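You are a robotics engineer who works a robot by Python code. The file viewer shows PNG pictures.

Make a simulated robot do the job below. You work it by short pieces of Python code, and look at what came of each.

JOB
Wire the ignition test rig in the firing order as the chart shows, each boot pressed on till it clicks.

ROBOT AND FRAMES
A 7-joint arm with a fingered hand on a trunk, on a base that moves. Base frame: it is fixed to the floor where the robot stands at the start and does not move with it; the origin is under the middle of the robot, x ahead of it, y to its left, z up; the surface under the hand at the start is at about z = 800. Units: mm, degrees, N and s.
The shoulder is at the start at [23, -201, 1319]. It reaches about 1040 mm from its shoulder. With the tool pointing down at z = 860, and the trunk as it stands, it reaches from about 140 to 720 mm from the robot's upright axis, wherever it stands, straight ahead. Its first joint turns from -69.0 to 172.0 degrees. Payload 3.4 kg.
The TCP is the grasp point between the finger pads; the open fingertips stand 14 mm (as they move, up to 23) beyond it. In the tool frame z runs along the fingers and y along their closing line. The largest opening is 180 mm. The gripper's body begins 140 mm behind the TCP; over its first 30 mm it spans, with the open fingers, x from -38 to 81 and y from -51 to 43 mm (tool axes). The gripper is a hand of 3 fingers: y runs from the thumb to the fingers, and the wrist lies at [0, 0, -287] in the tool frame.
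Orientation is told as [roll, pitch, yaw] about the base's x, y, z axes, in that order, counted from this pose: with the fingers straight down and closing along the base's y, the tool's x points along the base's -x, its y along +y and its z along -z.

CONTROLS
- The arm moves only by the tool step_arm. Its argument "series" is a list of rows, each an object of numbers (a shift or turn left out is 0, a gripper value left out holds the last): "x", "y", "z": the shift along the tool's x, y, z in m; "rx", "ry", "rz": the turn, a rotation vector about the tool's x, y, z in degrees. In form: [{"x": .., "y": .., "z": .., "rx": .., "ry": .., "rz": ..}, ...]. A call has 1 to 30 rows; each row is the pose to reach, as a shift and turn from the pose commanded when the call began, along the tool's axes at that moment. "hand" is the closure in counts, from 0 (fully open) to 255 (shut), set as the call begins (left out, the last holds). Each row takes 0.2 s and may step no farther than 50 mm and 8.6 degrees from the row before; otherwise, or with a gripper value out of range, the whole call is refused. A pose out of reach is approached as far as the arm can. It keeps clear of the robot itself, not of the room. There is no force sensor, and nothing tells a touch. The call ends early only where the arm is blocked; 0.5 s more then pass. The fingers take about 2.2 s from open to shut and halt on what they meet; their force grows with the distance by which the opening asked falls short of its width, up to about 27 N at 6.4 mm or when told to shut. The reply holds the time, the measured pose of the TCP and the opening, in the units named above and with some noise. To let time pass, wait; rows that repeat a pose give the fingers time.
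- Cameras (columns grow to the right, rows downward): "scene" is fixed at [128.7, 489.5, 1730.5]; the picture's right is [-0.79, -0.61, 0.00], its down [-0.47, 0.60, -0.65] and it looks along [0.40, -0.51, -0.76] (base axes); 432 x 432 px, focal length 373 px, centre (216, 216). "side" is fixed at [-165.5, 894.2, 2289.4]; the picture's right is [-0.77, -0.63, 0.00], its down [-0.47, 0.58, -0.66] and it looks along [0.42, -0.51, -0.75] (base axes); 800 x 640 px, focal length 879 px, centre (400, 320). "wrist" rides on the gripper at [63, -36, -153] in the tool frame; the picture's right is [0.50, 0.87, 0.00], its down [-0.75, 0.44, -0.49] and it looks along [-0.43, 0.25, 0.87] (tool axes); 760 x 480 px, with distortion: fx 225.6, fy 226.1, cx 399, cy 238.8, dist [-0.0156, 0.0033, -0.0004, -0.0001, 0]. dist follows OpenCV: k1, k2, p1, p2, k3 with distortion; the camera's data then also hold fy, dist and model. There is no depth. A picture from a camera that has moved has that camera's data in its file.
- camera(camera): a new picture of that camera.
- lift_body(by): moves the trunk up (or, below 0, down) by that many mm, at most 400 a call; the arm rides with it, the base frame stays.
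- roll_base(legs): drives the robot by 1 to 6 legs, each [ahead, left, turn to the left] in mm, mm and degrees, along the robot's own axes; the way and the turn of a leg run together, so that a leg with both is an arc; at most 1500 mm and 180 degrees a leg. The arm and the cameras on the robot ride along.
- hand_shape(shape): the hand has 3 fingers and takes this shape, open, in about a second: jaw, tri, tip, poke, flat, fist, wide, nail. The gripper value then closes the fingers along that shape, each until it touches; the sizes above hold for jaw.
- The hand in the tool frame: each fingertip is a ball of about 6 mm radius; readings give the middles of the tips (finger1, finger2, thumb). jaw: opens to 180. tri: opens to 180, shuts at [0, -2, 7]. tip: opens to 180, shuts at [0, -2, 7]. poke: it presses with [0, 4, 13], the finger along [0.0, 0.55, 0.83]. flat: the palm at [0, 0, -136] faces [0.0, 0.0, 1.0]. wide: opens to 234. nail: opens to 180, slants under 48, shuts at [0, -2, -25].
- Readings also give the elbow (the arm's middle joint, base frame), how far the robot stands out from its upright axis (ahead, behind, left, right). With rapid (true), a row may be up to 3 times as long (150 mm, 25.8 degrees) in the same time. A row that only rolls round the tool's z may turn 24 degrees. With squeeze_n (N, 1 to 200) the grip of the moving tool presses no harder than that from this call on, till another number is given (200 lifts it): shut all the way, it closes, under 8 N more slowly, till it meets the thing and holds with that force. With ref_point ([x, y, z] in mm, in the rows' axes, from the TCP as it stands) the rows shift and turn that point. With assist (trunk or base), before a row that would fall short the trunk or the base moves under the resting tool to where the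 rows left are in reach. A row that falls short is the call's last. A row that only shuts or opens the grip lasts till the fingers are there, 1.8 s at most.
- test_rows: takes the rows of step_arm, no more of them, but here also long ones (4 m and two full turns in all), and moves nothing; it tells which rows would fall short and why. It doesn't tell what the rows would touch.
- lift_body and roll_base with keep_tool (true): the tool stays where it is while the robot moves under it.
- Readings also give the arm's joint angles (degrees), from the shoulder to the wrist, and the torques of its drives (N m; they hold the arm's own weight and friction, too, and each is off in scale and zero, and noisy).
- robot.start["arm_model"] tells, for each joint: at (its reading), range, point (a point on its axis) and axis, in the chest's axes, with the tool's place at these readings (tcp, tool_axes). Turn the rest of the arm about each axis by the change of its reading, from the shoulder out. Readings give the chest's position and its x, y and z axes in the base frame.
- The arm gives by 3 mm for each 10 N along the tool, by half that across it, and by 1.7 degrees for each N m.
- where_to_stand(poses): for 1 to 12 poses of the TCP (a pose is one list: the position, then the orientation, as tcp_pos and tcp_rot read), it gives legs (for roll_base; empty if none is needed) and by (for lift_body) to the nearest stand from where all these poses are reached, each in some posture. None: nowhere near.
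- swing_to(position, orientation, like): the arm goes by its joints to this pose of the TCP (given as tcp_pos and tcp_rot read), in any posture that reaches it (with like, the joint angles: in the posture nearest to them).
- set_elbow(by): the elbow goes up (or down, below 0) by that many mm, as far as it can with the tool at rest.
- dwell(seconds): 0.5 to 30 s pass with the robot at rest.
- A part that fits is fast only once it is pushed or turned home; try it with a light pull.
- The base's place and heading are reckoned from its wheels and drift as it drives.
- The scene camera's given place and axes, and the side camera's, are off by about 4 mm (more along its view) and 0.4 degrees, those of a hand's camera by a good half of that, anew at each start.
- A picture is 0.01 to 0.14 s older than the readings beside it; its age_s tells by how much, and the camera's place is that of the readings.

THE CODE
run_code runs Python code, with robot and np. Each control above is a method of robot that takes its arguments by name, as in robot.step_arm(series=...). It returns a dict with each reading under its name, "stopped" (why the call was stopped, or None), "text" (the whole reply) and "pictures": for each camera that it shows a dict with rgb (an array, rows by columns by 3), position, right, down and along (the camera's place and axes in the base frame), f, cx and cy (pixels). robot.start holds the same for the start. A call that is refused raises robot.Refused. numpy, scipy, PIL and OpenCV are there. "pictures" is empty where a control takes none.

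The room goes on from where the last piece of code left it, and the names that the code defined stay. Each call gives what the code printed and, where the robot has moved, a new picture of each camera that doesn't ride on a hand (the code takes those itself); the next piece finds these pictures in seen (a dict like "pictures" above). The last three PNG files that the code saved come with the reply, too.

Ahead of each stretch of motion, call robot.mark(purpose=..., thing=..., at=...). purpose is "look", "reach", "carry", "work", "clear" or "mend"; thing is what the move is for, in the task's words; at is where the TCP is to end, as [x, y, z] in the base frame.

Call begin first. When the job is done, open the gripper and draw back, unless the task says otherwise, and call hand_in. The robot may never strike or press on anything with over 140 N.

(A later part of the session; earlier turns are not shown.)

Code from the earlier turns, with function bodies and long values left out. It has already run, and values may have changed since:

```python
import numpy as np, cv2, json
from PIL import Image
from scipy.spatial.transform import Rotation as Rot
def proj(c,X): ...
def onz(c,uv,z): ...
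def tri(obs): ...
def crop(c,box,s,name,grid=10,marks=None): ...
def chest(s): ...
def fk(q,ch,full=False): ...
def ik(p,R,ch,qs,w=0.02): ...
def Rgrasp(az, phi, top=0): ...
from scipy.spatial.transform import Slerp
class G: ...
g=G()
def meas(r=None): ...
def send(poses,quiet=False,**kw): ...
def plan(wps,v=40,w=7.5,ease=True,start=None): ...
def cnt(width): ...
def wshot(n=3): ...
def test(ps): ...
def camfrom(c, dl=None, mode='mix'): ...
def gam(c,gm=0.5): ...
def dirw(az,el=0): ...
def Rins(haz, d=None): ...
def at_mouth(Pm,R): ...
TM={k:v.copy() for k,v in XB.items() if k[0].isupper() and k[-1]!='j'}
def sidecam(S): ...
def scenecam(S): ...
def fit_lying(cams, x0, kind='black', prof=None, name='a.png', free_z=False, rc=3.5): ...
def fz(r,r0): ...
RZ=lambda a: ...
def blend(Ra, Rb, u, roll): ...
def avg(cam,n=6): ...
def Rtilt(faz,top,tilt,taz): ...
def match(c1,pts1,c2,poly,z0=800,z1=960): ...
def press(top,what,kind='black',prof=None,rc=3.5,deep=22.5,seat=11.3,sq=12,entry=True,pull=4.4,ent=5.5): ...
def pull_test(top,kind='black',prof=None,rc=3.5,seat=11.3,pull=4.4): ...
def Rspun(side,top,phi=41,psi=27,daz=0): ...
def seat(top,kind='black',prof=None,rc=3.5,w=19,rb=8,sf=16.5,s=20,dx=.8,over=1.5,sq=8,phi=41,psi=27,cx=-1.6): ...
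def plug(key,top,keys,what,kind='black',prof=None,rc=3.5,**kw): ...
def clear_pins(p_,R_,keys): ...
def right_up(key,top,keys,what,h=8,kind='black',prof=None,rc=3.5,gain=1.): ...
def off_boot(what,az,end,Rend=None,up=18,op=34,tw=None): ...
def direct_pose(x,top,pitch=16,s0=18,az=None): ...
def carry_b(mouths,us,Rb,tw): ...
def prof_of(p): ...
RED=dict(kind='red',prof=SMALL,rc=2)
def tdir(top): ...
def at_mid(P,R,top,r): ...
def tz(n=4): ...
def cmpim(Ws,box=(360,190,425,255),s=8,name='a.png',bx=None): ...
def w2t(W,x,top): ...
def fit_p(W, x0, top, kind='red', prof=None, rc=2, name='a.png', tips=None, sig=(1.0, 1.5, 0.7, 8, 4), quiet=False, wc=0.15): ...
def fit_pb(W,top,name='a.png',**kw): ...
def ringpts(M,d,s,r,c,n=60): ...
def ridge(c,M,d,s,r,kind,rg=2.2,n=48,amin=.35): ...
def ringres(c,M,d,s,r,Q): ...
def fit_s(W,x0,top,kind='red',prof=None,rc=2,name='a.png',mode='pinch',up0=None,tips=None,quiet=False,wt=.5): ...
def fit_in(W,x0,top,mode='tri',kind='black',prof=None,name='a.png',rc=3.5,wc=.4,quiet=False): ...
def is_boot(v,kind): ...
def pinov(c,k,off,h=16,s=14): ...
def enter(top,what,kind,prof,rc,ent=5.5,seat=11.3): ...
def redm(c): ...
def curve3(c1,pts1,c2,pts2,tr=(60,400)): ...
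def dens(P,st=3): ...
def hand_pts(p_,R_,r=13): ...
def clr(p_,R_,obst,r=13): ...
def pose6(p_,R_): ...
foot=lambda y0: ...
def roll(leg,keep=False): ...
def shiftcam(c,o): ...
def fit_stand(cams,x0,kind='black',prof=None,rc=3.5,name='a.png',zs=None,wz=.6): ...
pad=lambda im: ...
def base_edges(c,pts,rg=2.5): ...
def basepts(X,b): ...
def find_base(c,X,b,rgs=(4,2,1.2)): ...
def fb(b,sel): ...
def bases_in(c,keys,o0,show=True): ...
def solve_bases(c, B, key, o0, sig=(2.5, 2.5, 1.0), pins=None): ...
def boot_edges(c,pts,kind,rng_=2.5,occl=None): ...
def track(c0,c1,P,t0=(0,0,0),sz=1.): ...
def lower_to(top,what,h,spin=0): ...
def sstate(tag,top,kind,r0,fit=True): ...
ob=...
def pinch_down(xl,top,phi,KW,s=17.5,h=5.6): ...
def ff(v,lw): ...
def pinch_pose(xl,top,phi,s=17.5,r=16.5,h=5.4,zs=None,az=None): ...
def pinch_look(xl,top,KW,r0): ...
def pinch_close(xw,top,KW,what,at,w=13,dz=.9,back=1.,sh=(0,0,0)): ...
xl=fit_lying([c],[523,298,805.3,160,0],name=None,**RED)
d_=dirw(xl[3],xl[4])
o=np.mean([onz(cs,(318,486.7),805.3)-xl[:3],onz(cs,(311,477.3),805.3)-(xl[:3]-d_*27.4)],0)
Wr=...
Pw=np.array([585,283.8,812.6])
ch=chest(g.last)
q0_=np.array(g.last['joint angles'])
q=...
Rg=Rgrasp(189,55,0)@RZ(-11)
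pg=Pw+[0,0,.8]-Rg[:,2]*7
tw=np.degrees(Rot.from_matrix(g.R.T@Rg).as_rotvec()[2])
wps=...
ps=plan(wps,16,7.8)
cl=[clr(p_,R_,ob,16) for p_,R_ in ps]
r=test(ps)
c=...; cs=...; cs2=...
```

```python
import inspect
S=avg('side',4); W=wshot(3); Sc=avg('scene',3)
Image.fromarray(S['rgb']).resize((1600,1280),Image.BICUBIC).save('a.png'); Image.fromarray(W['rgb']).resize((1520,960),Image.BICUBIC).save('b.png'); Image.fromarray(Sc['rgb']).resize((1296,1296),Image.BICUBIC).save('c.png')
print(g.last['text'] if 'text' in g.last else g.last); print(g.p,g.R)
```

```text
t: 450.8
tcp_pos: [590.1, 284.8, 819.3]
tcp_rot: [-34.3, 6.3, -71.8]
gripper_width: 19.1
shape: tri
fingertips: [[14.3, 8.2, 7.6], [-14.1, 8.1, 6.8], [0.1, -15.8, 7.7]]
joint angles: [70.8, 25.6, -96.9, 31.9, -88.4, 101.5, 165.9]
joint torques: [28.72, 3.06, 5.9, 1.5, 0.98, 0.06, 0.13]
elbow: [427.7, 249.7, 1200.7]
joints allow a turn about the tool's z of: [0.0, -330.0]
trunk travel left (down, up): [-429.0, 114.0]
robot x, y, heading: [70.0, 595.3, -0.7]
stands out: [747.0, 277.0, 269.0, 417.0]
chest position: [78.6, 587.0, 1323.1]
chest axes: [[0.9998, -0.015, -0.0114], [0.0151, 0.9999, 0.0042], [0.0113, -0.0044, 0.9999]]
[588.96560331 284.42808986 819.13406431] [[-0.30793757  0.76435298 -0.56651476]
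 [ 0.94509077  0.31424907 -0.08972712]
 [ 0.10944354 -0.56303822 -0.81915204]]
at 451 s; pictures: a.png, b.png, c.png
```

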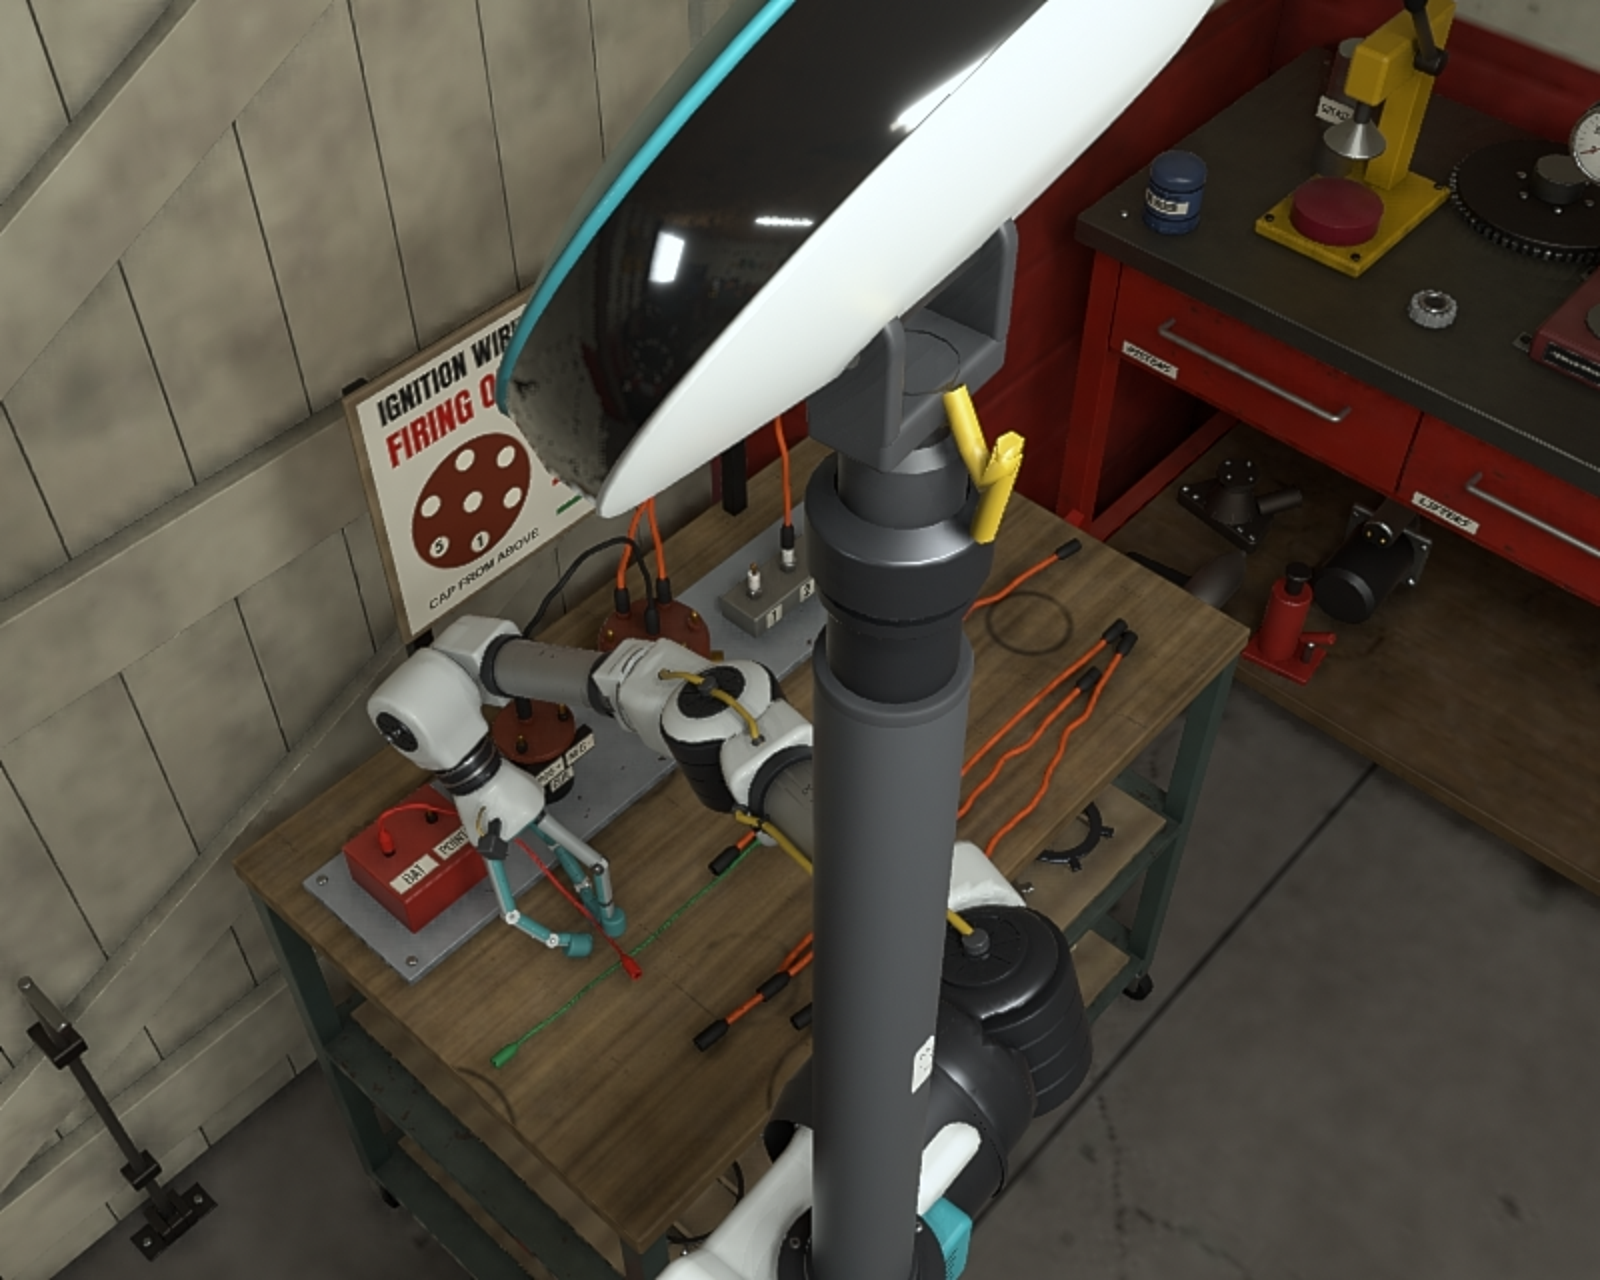

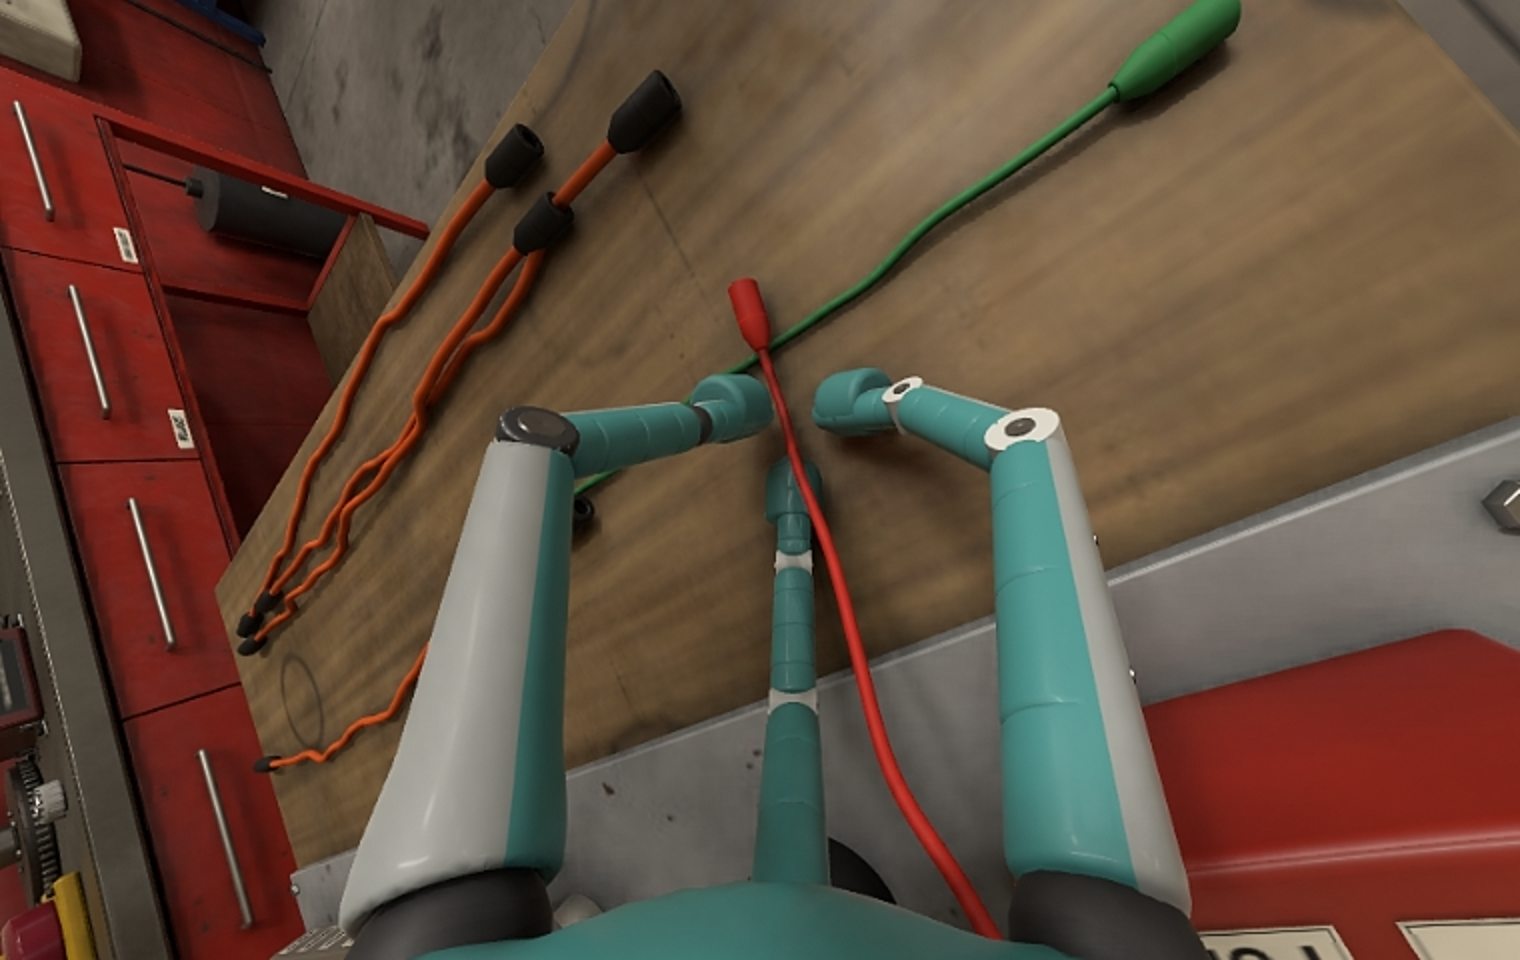

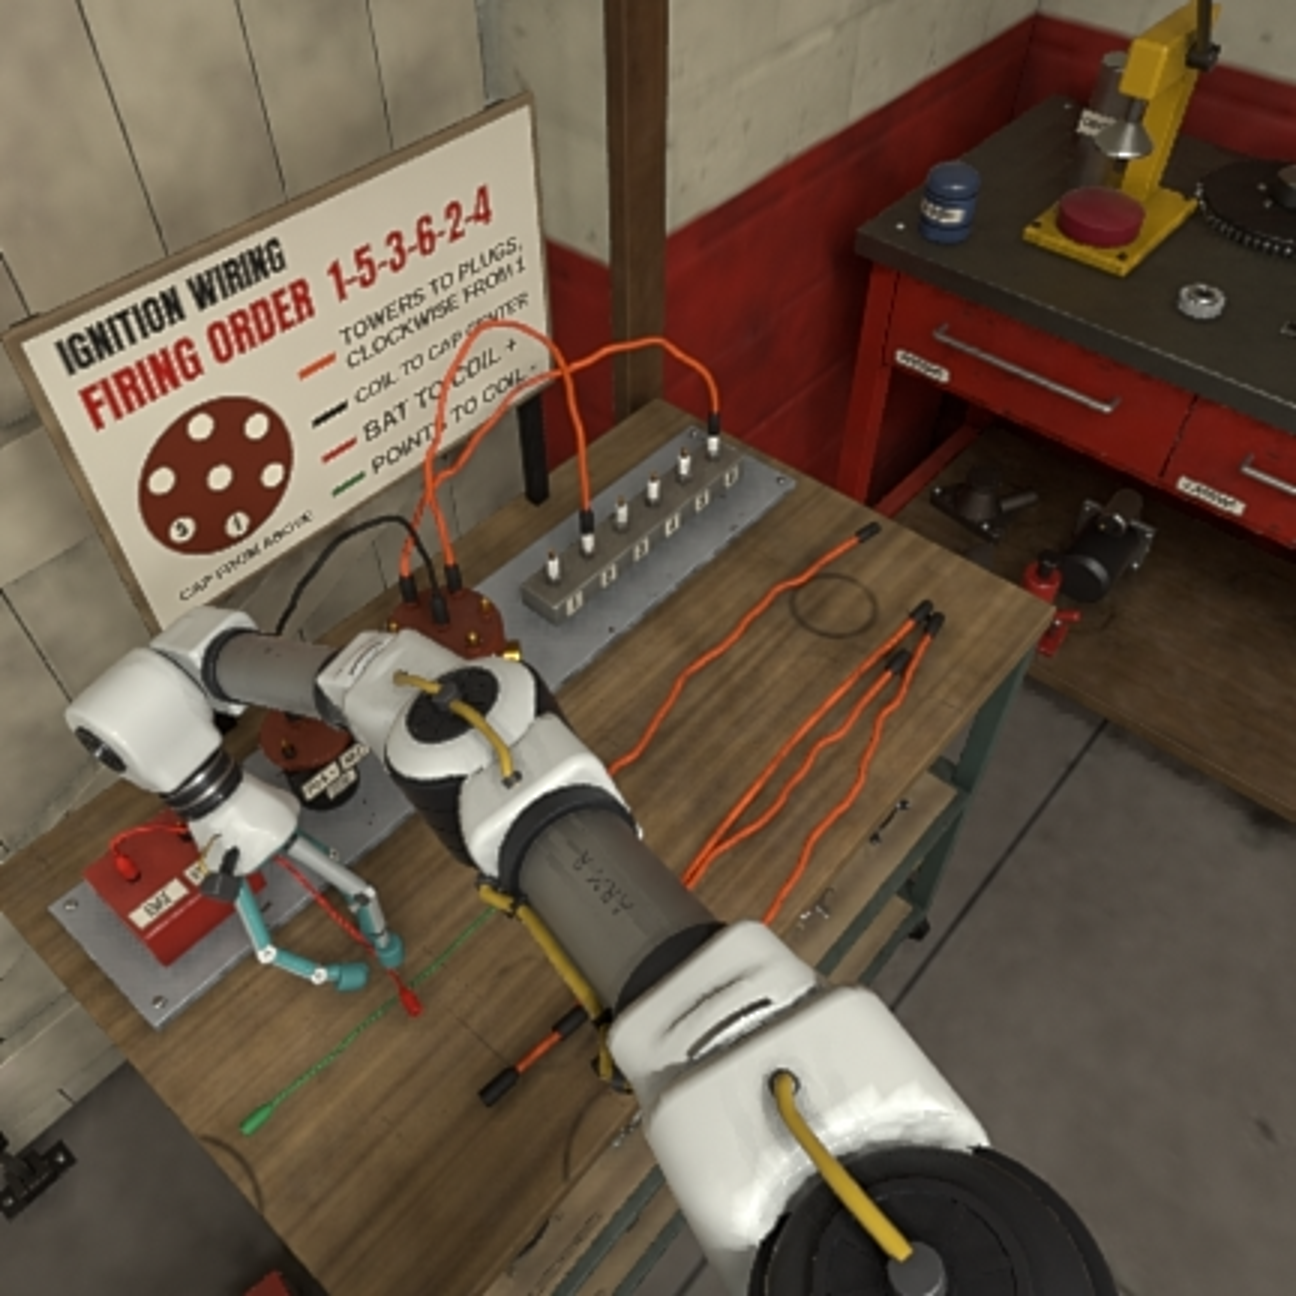

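```python
robot.mark(purpose="mend",thing="red wire",at=[589,284,818])
p_=g.p.copy(); R_=g.R.copy()
r=send([(p_-[0,0,.6],R_)]+[(p_-[0,0,1],R_)]*3,hand=255,squeeze_n=8)
W=wshot(3); S=avg('side',4); print(g.last['fingertips'],g.last['gripper_width'])
a_=crop(gam(W,.8),(340,130,460,290),6,None); b_=crop(gam(S,.8),(270,420,345,520),9,None)
Image.fromarray(np.hstack([a_[:900],b_[:900]])).save('a.png')
```

```text
t 452.5 pos [591.1 286.3 818.1] err [ 2.1  1.9 -0. ] rot [ 0.1 -0.2  0.1] w 0.0 stop None
  q [70.7, 25.3, -97.0, 31.2, -88.5, 101.4, 165.5] tau [28.48, 1.36, 5.68, 1.34, 1.04, -0.03, 0.08] elbow [429.1, 252.2, 1194.8] tips [[4.0, 2.2, 7.4], [-7.3, 4.1, 7.8], [0.2, -6.7, 9.4]] chest [78.4, 587.1, 1323.1]
[[4.0, 2.2, 7.4], [-7.3, 4.1, 7.8], [0.2, -6.7, 9.4]] 0.0
at 453 s; pictures: scene, side, a.png
```

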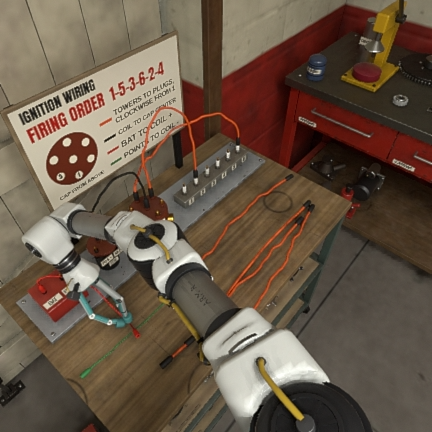

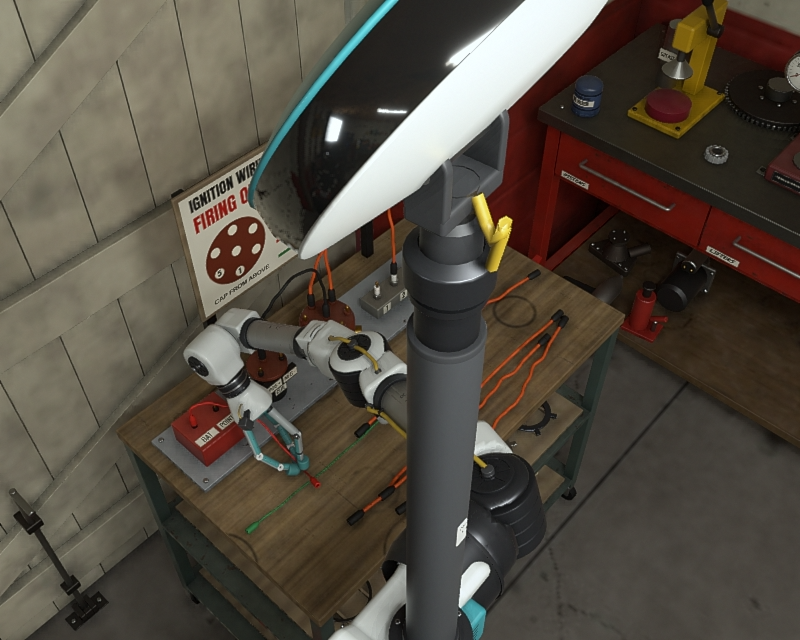

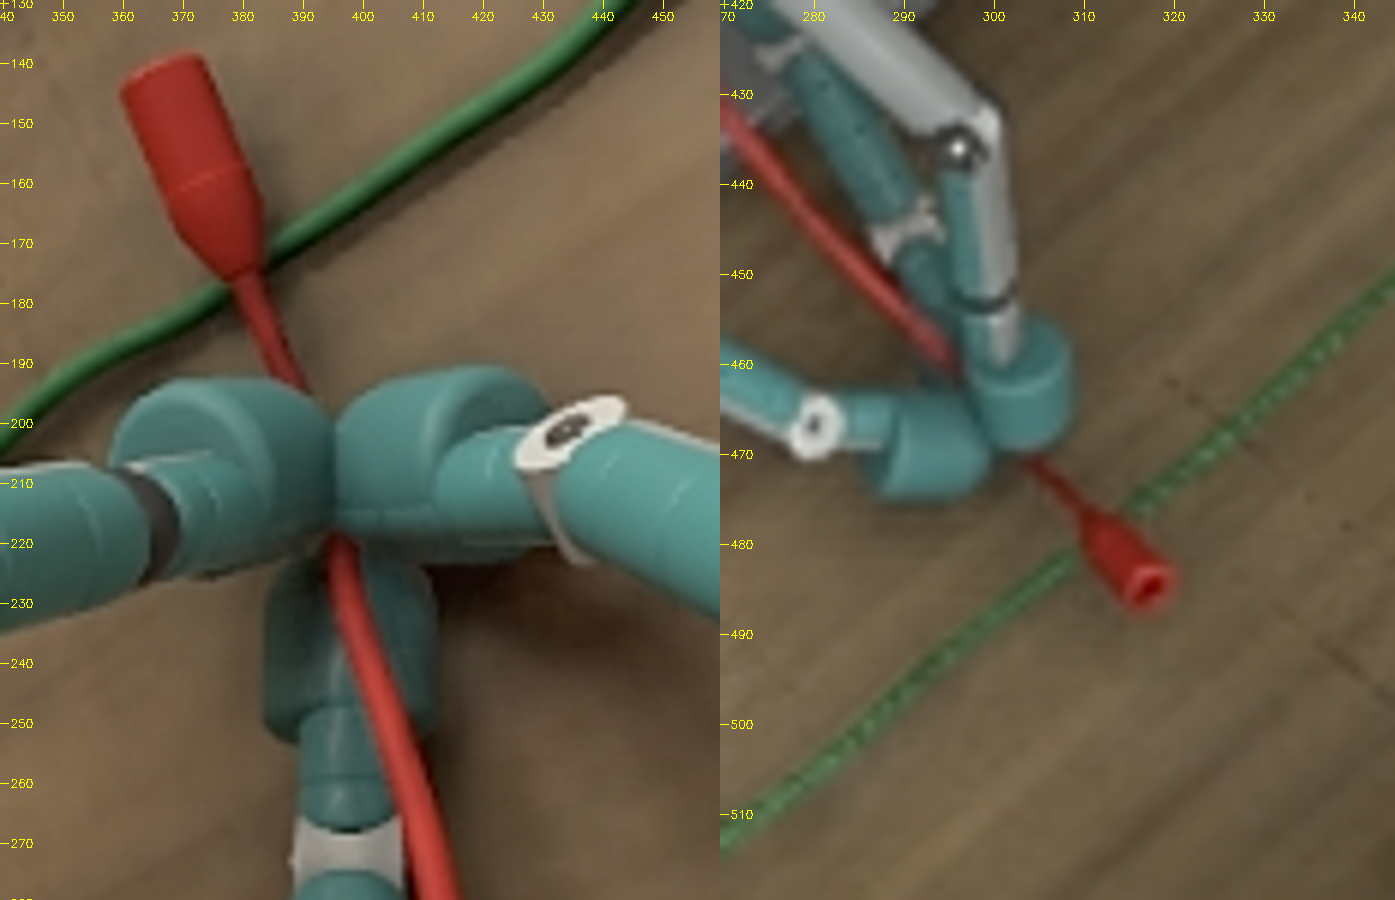

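```python
Rc_=Rtilt(240,0,12,150); Ra=g.R.copy(); p_=g.p.copy()
tw=np.degrees(Rot.from_matrix(Ra.T@Rc_).as_rotvec()[2]); print(tw)
ps=plan([(p_+[3,0,14],Ra),(np.array([612,280,895.]),blend(Ra,Rc_,.3,tw)),(np.array([650,262,985.]),blend(Ra,Rc_,.85,tw)),(np.array([675,248,1012.]),Rc_)],24,6)
r=test(ps)
if 'short' not in r['text'] or 'no row' in r['text'].lower():
    robot.mark(purpose="carry",thing="red wire",at=[744,219,990]); send(ps)
    W=wshot(3); S=avg('side',4); print(g.last['fingertips'])
    a_=crop(gam(W,.8),(340,130,460,290),6,None); Image.fromarray(a_).save('a.png'); Image.fromarray(W['rgb']).resize((1520,960),Image.BICUBIC).save('b.png'); crop(S,(140,260,380,500),5,'c.png')
```

```text
-35.580512871032774
every row is in reach
fingertips at the last pose, as now bent (base frame): [[674.0, 252.0, 1004.0], [685.0, 249.0, 1006.0], [674.0, 243.0, 1004.0]]
t 455.7 pos [ 675.1  249.1 1011.7] err [ 0.1  1.1 -0.3] rot [-0.  -0.2  0. ] w 0.0 stop None
  q [89.6, 56.5, -90.7, 86.4, -101.1, 82.2, 149.9] tau [23.41, -0.4, 9.68, 1.81, 0.96, -0.16, 0.13] elbow [325.2, 85.0, 1320.4] tips [[4.5, 2.6, 7.8], [-6.9, 5.9, 8.1], [-0.4, -4.8, 8.2]] chest [77.2, 585.8, 1321.7]
[[4.5, 2.6, 7.8], [-6.9, 5.9, 8.1], [-0.4, -4.8, 8.2]]
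at 456 s; pictures: scene, side, a.png, b.png, c.png
```

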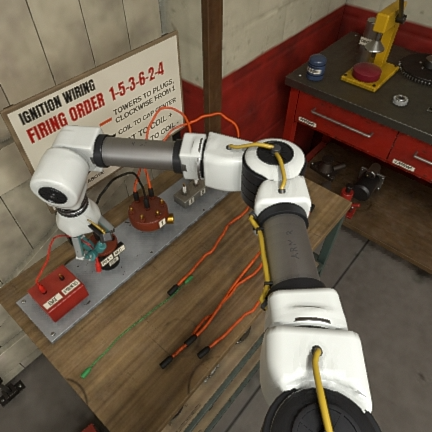

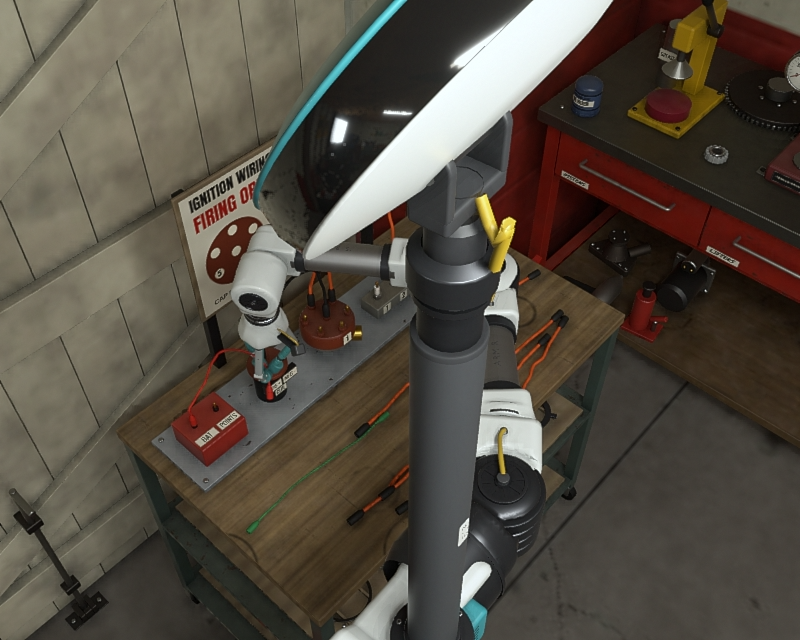

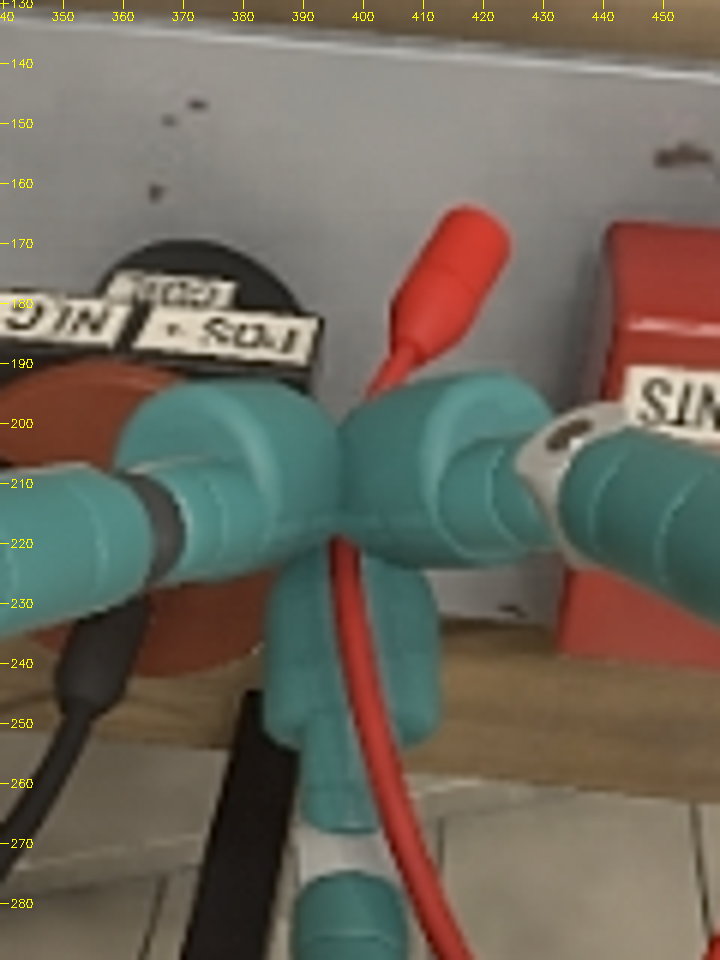

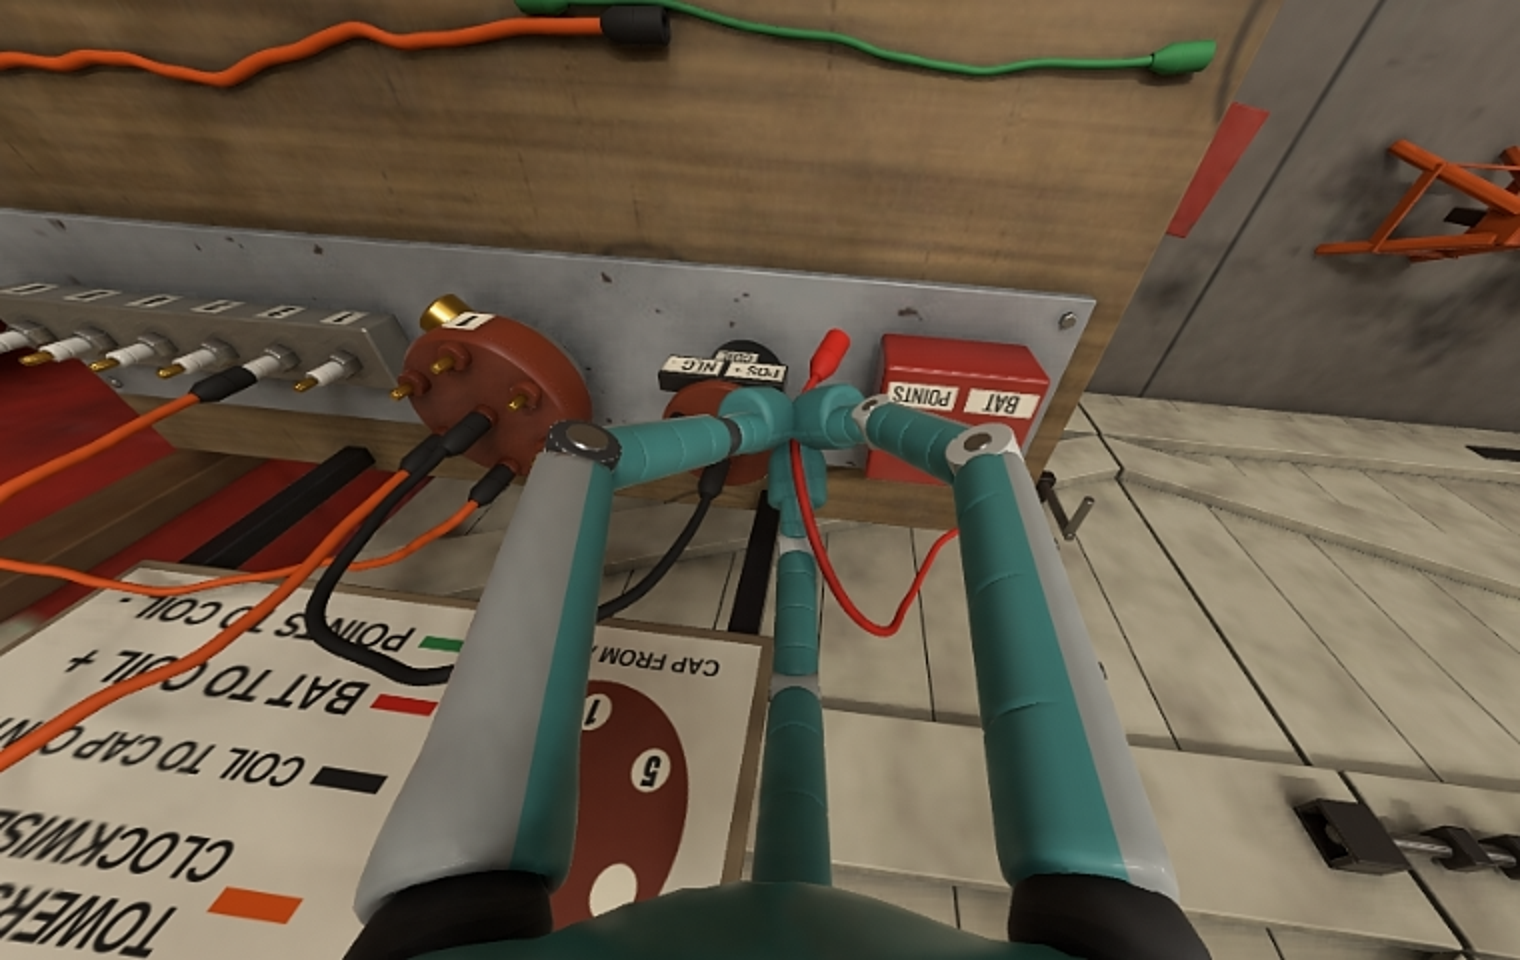

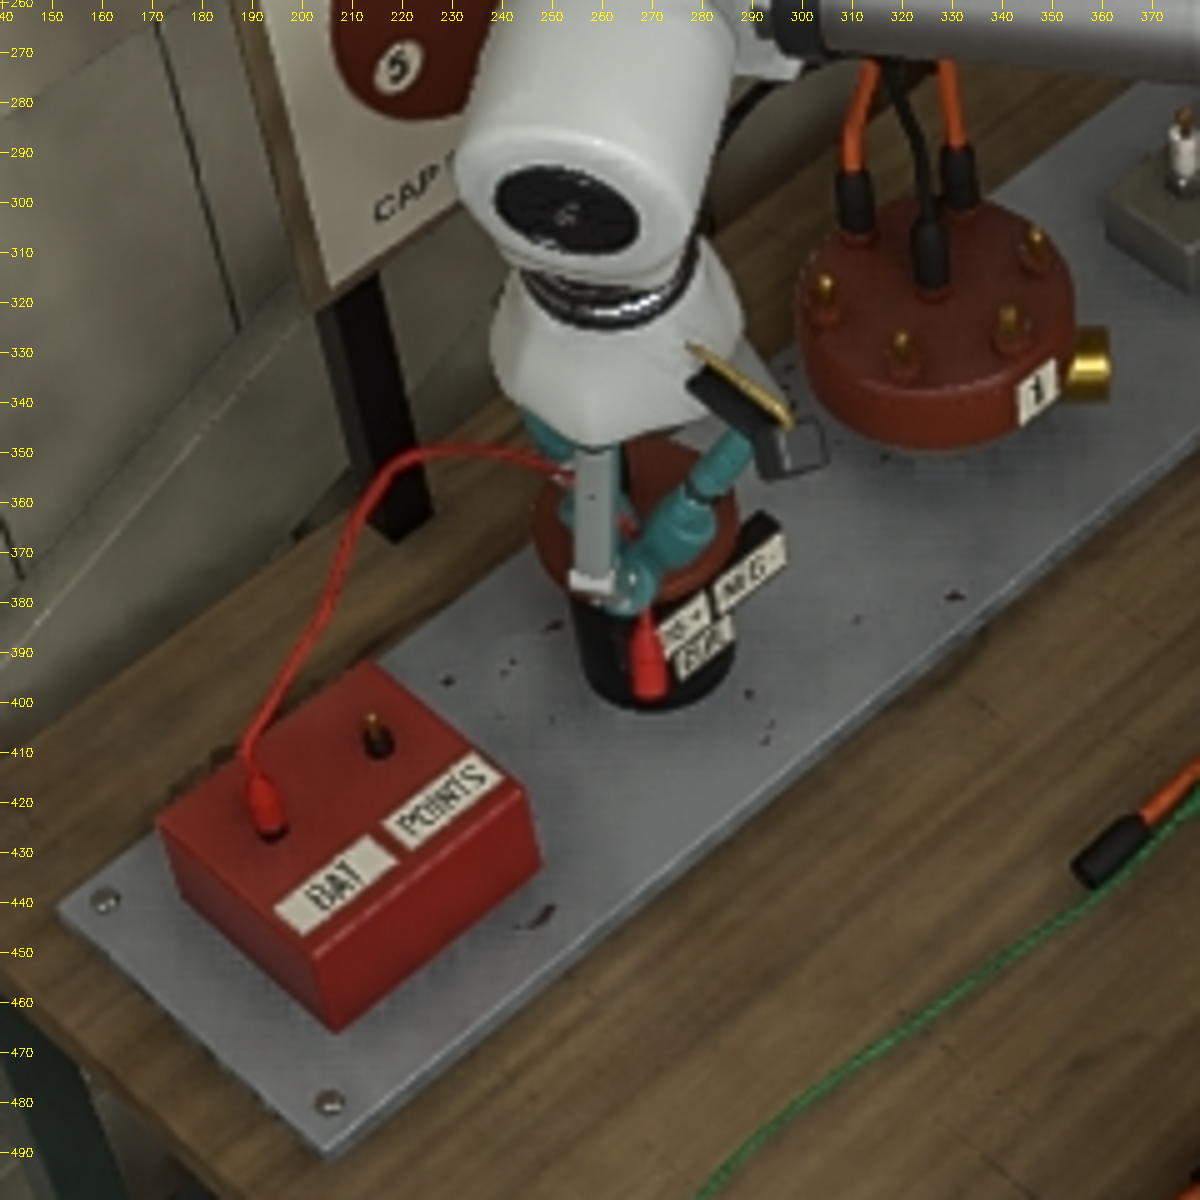

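```python
W=wshot(4); S=avg('side',8); Sc=avg('scene',8); cw=camfrom(W); cs=shiftcam(sidecam(S),g.soff); cc=scenecam(Sc)
m_,e=tri([(cw,(417.5,170)),(cs,(269.5,396.5))]); t_,e2=tri([(cw,(407,188)),(cs,(269,386.5))]); print(m_,e,t_,e2,np.linalg.norm(m_-t_))
d_=(m_-t_)/np.linalg.norm(m_-t_); x0=np.r_[m_,np.degrees(np.arctan2(d_[1],d_[0])),np.degrees(np.arcsin(d_[2]))]
x=fit_stand([cw,cs,cc],x0,**RED,wz=0)
print(W['tR'].T@(x[:3]-(W['tp']+W['cp'])/2), W['tR'].T@dirw(x[3],x[4]))
```

```text
[670.56112645 261.43779108 932.17416175] [array([0.1, 0.2]), array([0.1, 0.1])] [681.18152337 251.81628995 946.63898852] [array([-0.3, -1.4]), array([-0.6, -0.4])] 20.361663203830073
mouth [668.6 262.8 933. ] az,el [133.4 -60.6] tail [677.9 253.  956.9] [55, 19, 23]
[29.04205973  8.96544445 74.41276685] [0.64399376 0.13870606 0.75235143]
at 456 s; pictures: a.png
```

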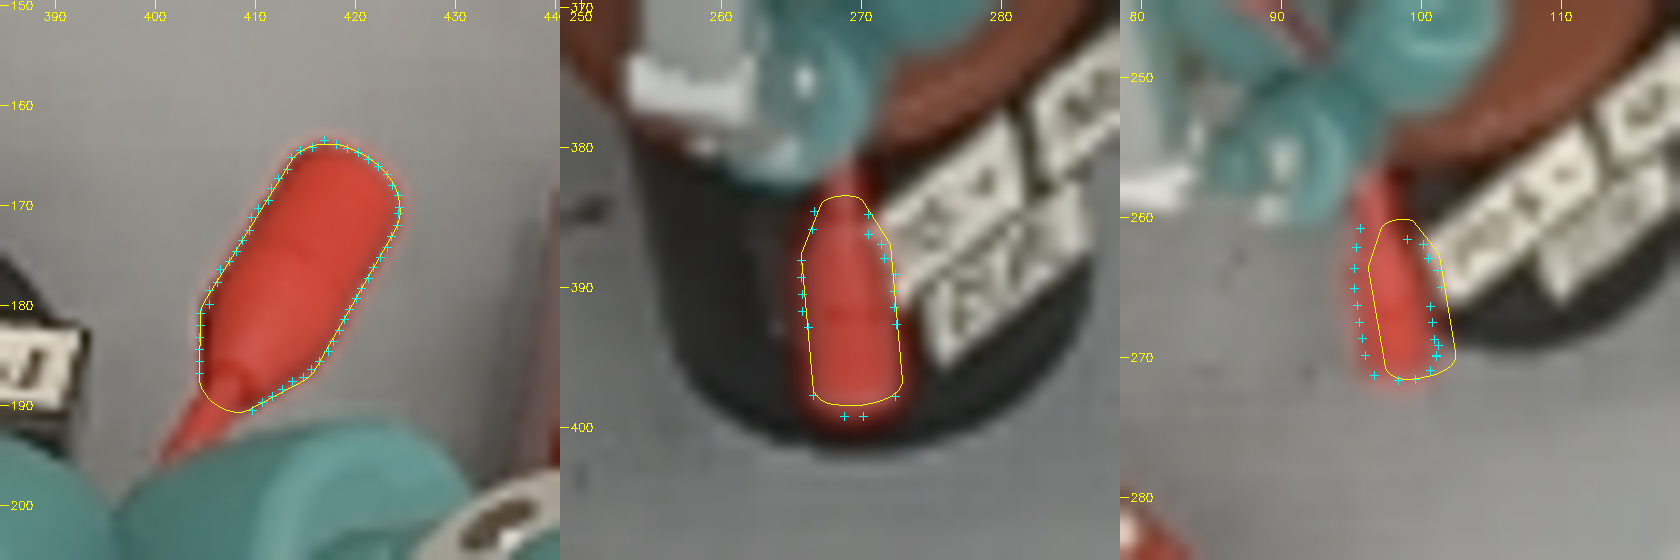

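```python
Mh=W['tR'].T@(x[:3]-(W['tp']+W['cp'])/2); dh=W['tR'].T@dirw(x[3],x[4]); g.M,g.d=Mh,dh; g.Wh0=W
tgt=TM['CP']+g.offC
def los(p_,R_,q,X,campos,r=7):
    H=hand_pts(p_,R_,r); H=H[:,:4]; _,_,pts,_=fk(q,chest(g.last),True)
    ext=[np.r_[p_+R_@np.array([63,-36,-160.]),26]]
    for a,b,rr in ((pts[3],pts[4],50),(pts[4],pts[5],40),(pts[5],pts[6],52)):
        for u in np.linspace(0,1,10): ext.append(np.r_[a+(b-a)*u,rr])
    H=np.vstack([H,ext]); u=np.array(campos)-X; u/=np.linalg.norm(u); V=H[:,:3]-X; dd=np.linalg.norm(V-np.outer(V@u,u),axis=1)-H[:,3]; i=np.argmin(dd); return round(float(dd[i]),1),int(i)-len(H)
qn=np.array(g.last['joint angles']); ch=chest(g.last)
for extra in (0,8):
  dq=Rot.from_rotvec(np.cross([0,0,1.],dh)/np.linalg.norm(np.cross([0,0,1.],dh))*np.radians(extra)).as_matrix()@dh
  for waz in (140,170,185,200,215,230):
    Rn=Rins(waz+180,dq); pe=tgt+[0,0,8]-Rn@Mh; q,e=ik(pe,Rn,ch,qn)
    th=Rn@[0,-1,0]; print(extra,waz,'thumb az',round(np.degrees(np.arctan2(th[1],th[0]))%360),pe.round(),q.round(),round(e,1),'los',los(pe,Rn,q,tgt+[0,0,12],cs['position']),los(pe,Rn,q,tgt+[0,0,12],cc['position']),clr(pe,Rn,{'K':g.ob['K']},7))
```

```text
0 140 thumb az 239 [ 722.  232. 1006.] [  89.   53.  -96.   99. -134.   81.  168.] 0.0 los (-29.9, -10) (-9.2, -13) {'K': (54.4, '2')}
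0 170 thumb az 269 [ 718.  219. 1006.] [  86.   69.  -94.  103. -127.   55.  134.] 0.0 los (8.5, -197) (-2.5, -197) {'K': (45.5, 't')}
0 185 thumb az 284 [ 718.  212. 1006.] [  84.   74.  -94.   98. -111.   42.  106.] 0.0 los (19.3, -200) (10.3, -197) {'K': (37.9, 't')}
0 200 thumb az 299 [ 720.  206. 1006.] [ 75.  75. -87.  89. -87.  37.  68.] 0.0 los (28.6, -200) (20.7, -200) {'K': (28.2, 't')}
0 215 thumb az 314 [ 724.  200. 1006.] [ 63.  72. -74.  79. -69.  45.  35.] 0.0 los (34.1, -148) (30.0, -200) {'K': (15.3, 't')}
0 230 thumb az 329 [ 729.  195. 1006.] [ 58.  66. -63.  66. -63.  61.  12.] 0.0 los (38.4, -148) (34.9, -148) {'K': (-5.0, 't')}
8 140 thumb az 238 [ 714.  239. 1002.] [  75.   53.  -82.  106. -149.   89.  170.] 0.0 los (-29.2, -47) (-20.4, -14) {'K': (63.6, '2')}
8 170 thumb az 268 [ 708.  221. 1002.] [  83.   72.  -94.  111. -142.   53.  146.] 0.0 los (9.4, -200) (-3.6, -39) {'K': (56.2, 't')}
8 185 thumb az 283 [ 708.  211. 1002.] [  83.   77.  -97.  104. -125.   33.  117.] 0.0 los (21.2, -200) (11.1, -200) {'K': (48.3, 't')}
8 200 thumb az 298 [ 711.  202. 1002.] [ 70.  80. -88.  93. -82.  24.  62.] 0.0 los (27.8, -148) (22.4, -148) {'K': (38.8, 't')}
8 215 thumb az 313 [ 716.  194. 1002.] [ 49.  76. -64.  82. -57.  36.  22.] 0.0 los (34.8, -148) (28.9, -148) {'K': (27.5, 't')}
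8 230 thumb az 328 [ 723.  187. 1002.] [ 45.  66. -51.  65. -56.  58.   3.] 0.0 los (41.6, -148) (36.0, -148) {'K': (13.7, 't')}
at 456 s; pictures: none, as the robot has not moved
```

```python
dq=Rot.from_rotvec(np.cross([0,0,1.],dh)/np.linalg.norm(np.cross([0,0,1.],dh))*np.radians(5)).as_matrix()@dh
Rn=Rins(187+180,dq); Ra=g.R.copy(); mo=g.p+g.R@Mh; T=tgt+[-1,0,16]
Sf=Slerp([0,1],Rot.from_matrix([Ra,Rn]))
wps=[at_mouth(mo+(T-mo)*u+[0,0,10*np.sin(np.pi*u)],Sf(min(1,u*1.1)).as_matrix()) for u in (.25,.5,.75,1)]
ps=plan(wps,16,6); r=test(ps)
if 'every row' in r['text']:
    robot.mark(purpose="carry",thing="red wire",at=list(ps[-1][0].round())); send(ps)
    W=wshot(4); S=avg('side',8); Sc=avg('scene',8); cw=camfrom(W); cs=shiftcam(sidecam(S),g.soff); cc=scenecam(Sc)
    a_=crop(gam(W,.8),(350,120,470,240),7,None,marks=proj(cw,[tgt,g.p+g.R@Mh])); q=proj(cs,tgt); b_=crop(gam(S,.7),(q[0]-30,q[1]-40,q[0]+30,q[1]+30),12,None,marks=proj(cs,[tgt,g.p+g.R@Mh]))
    Image.fromarray(np.hstack([a_,b_[:840]])).save('a.png'); Image.fromarray(W['rgb']).resize((1520,960),Image.BICUBIC).save('b.png')
```

```text
every row is in reach
fingertips at the last pose, as now bent (base frame): [[713.0, 214.0, 1003.0], [720.0, 220.0, 1011.0], [718.0, 208.0, 1007.0]]
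t 459.5 pos [ 711.7  211.9 1011.7] err [0.8 1.5 0.2] rot [ 0.4 -0.2 -0. ] w 0.0 stop None
  q [83.6, 77.0, -94.2, 102.1, -115.5, 36.6, 107.8] tau [16.29, 2.8, 10.2, 2.23, 0.75, -0.47, 0.12] elbow [201.1, 23.4, 1305.1] tips [[2.9, 3.1, 8.3], [-6.5, 5.2, 7.7], [-0.4, -4.8, 8.2]] chest [76.9, 585.8, 1321.6]
at 460 s; pictures: scene, side, a.png, b.png
```

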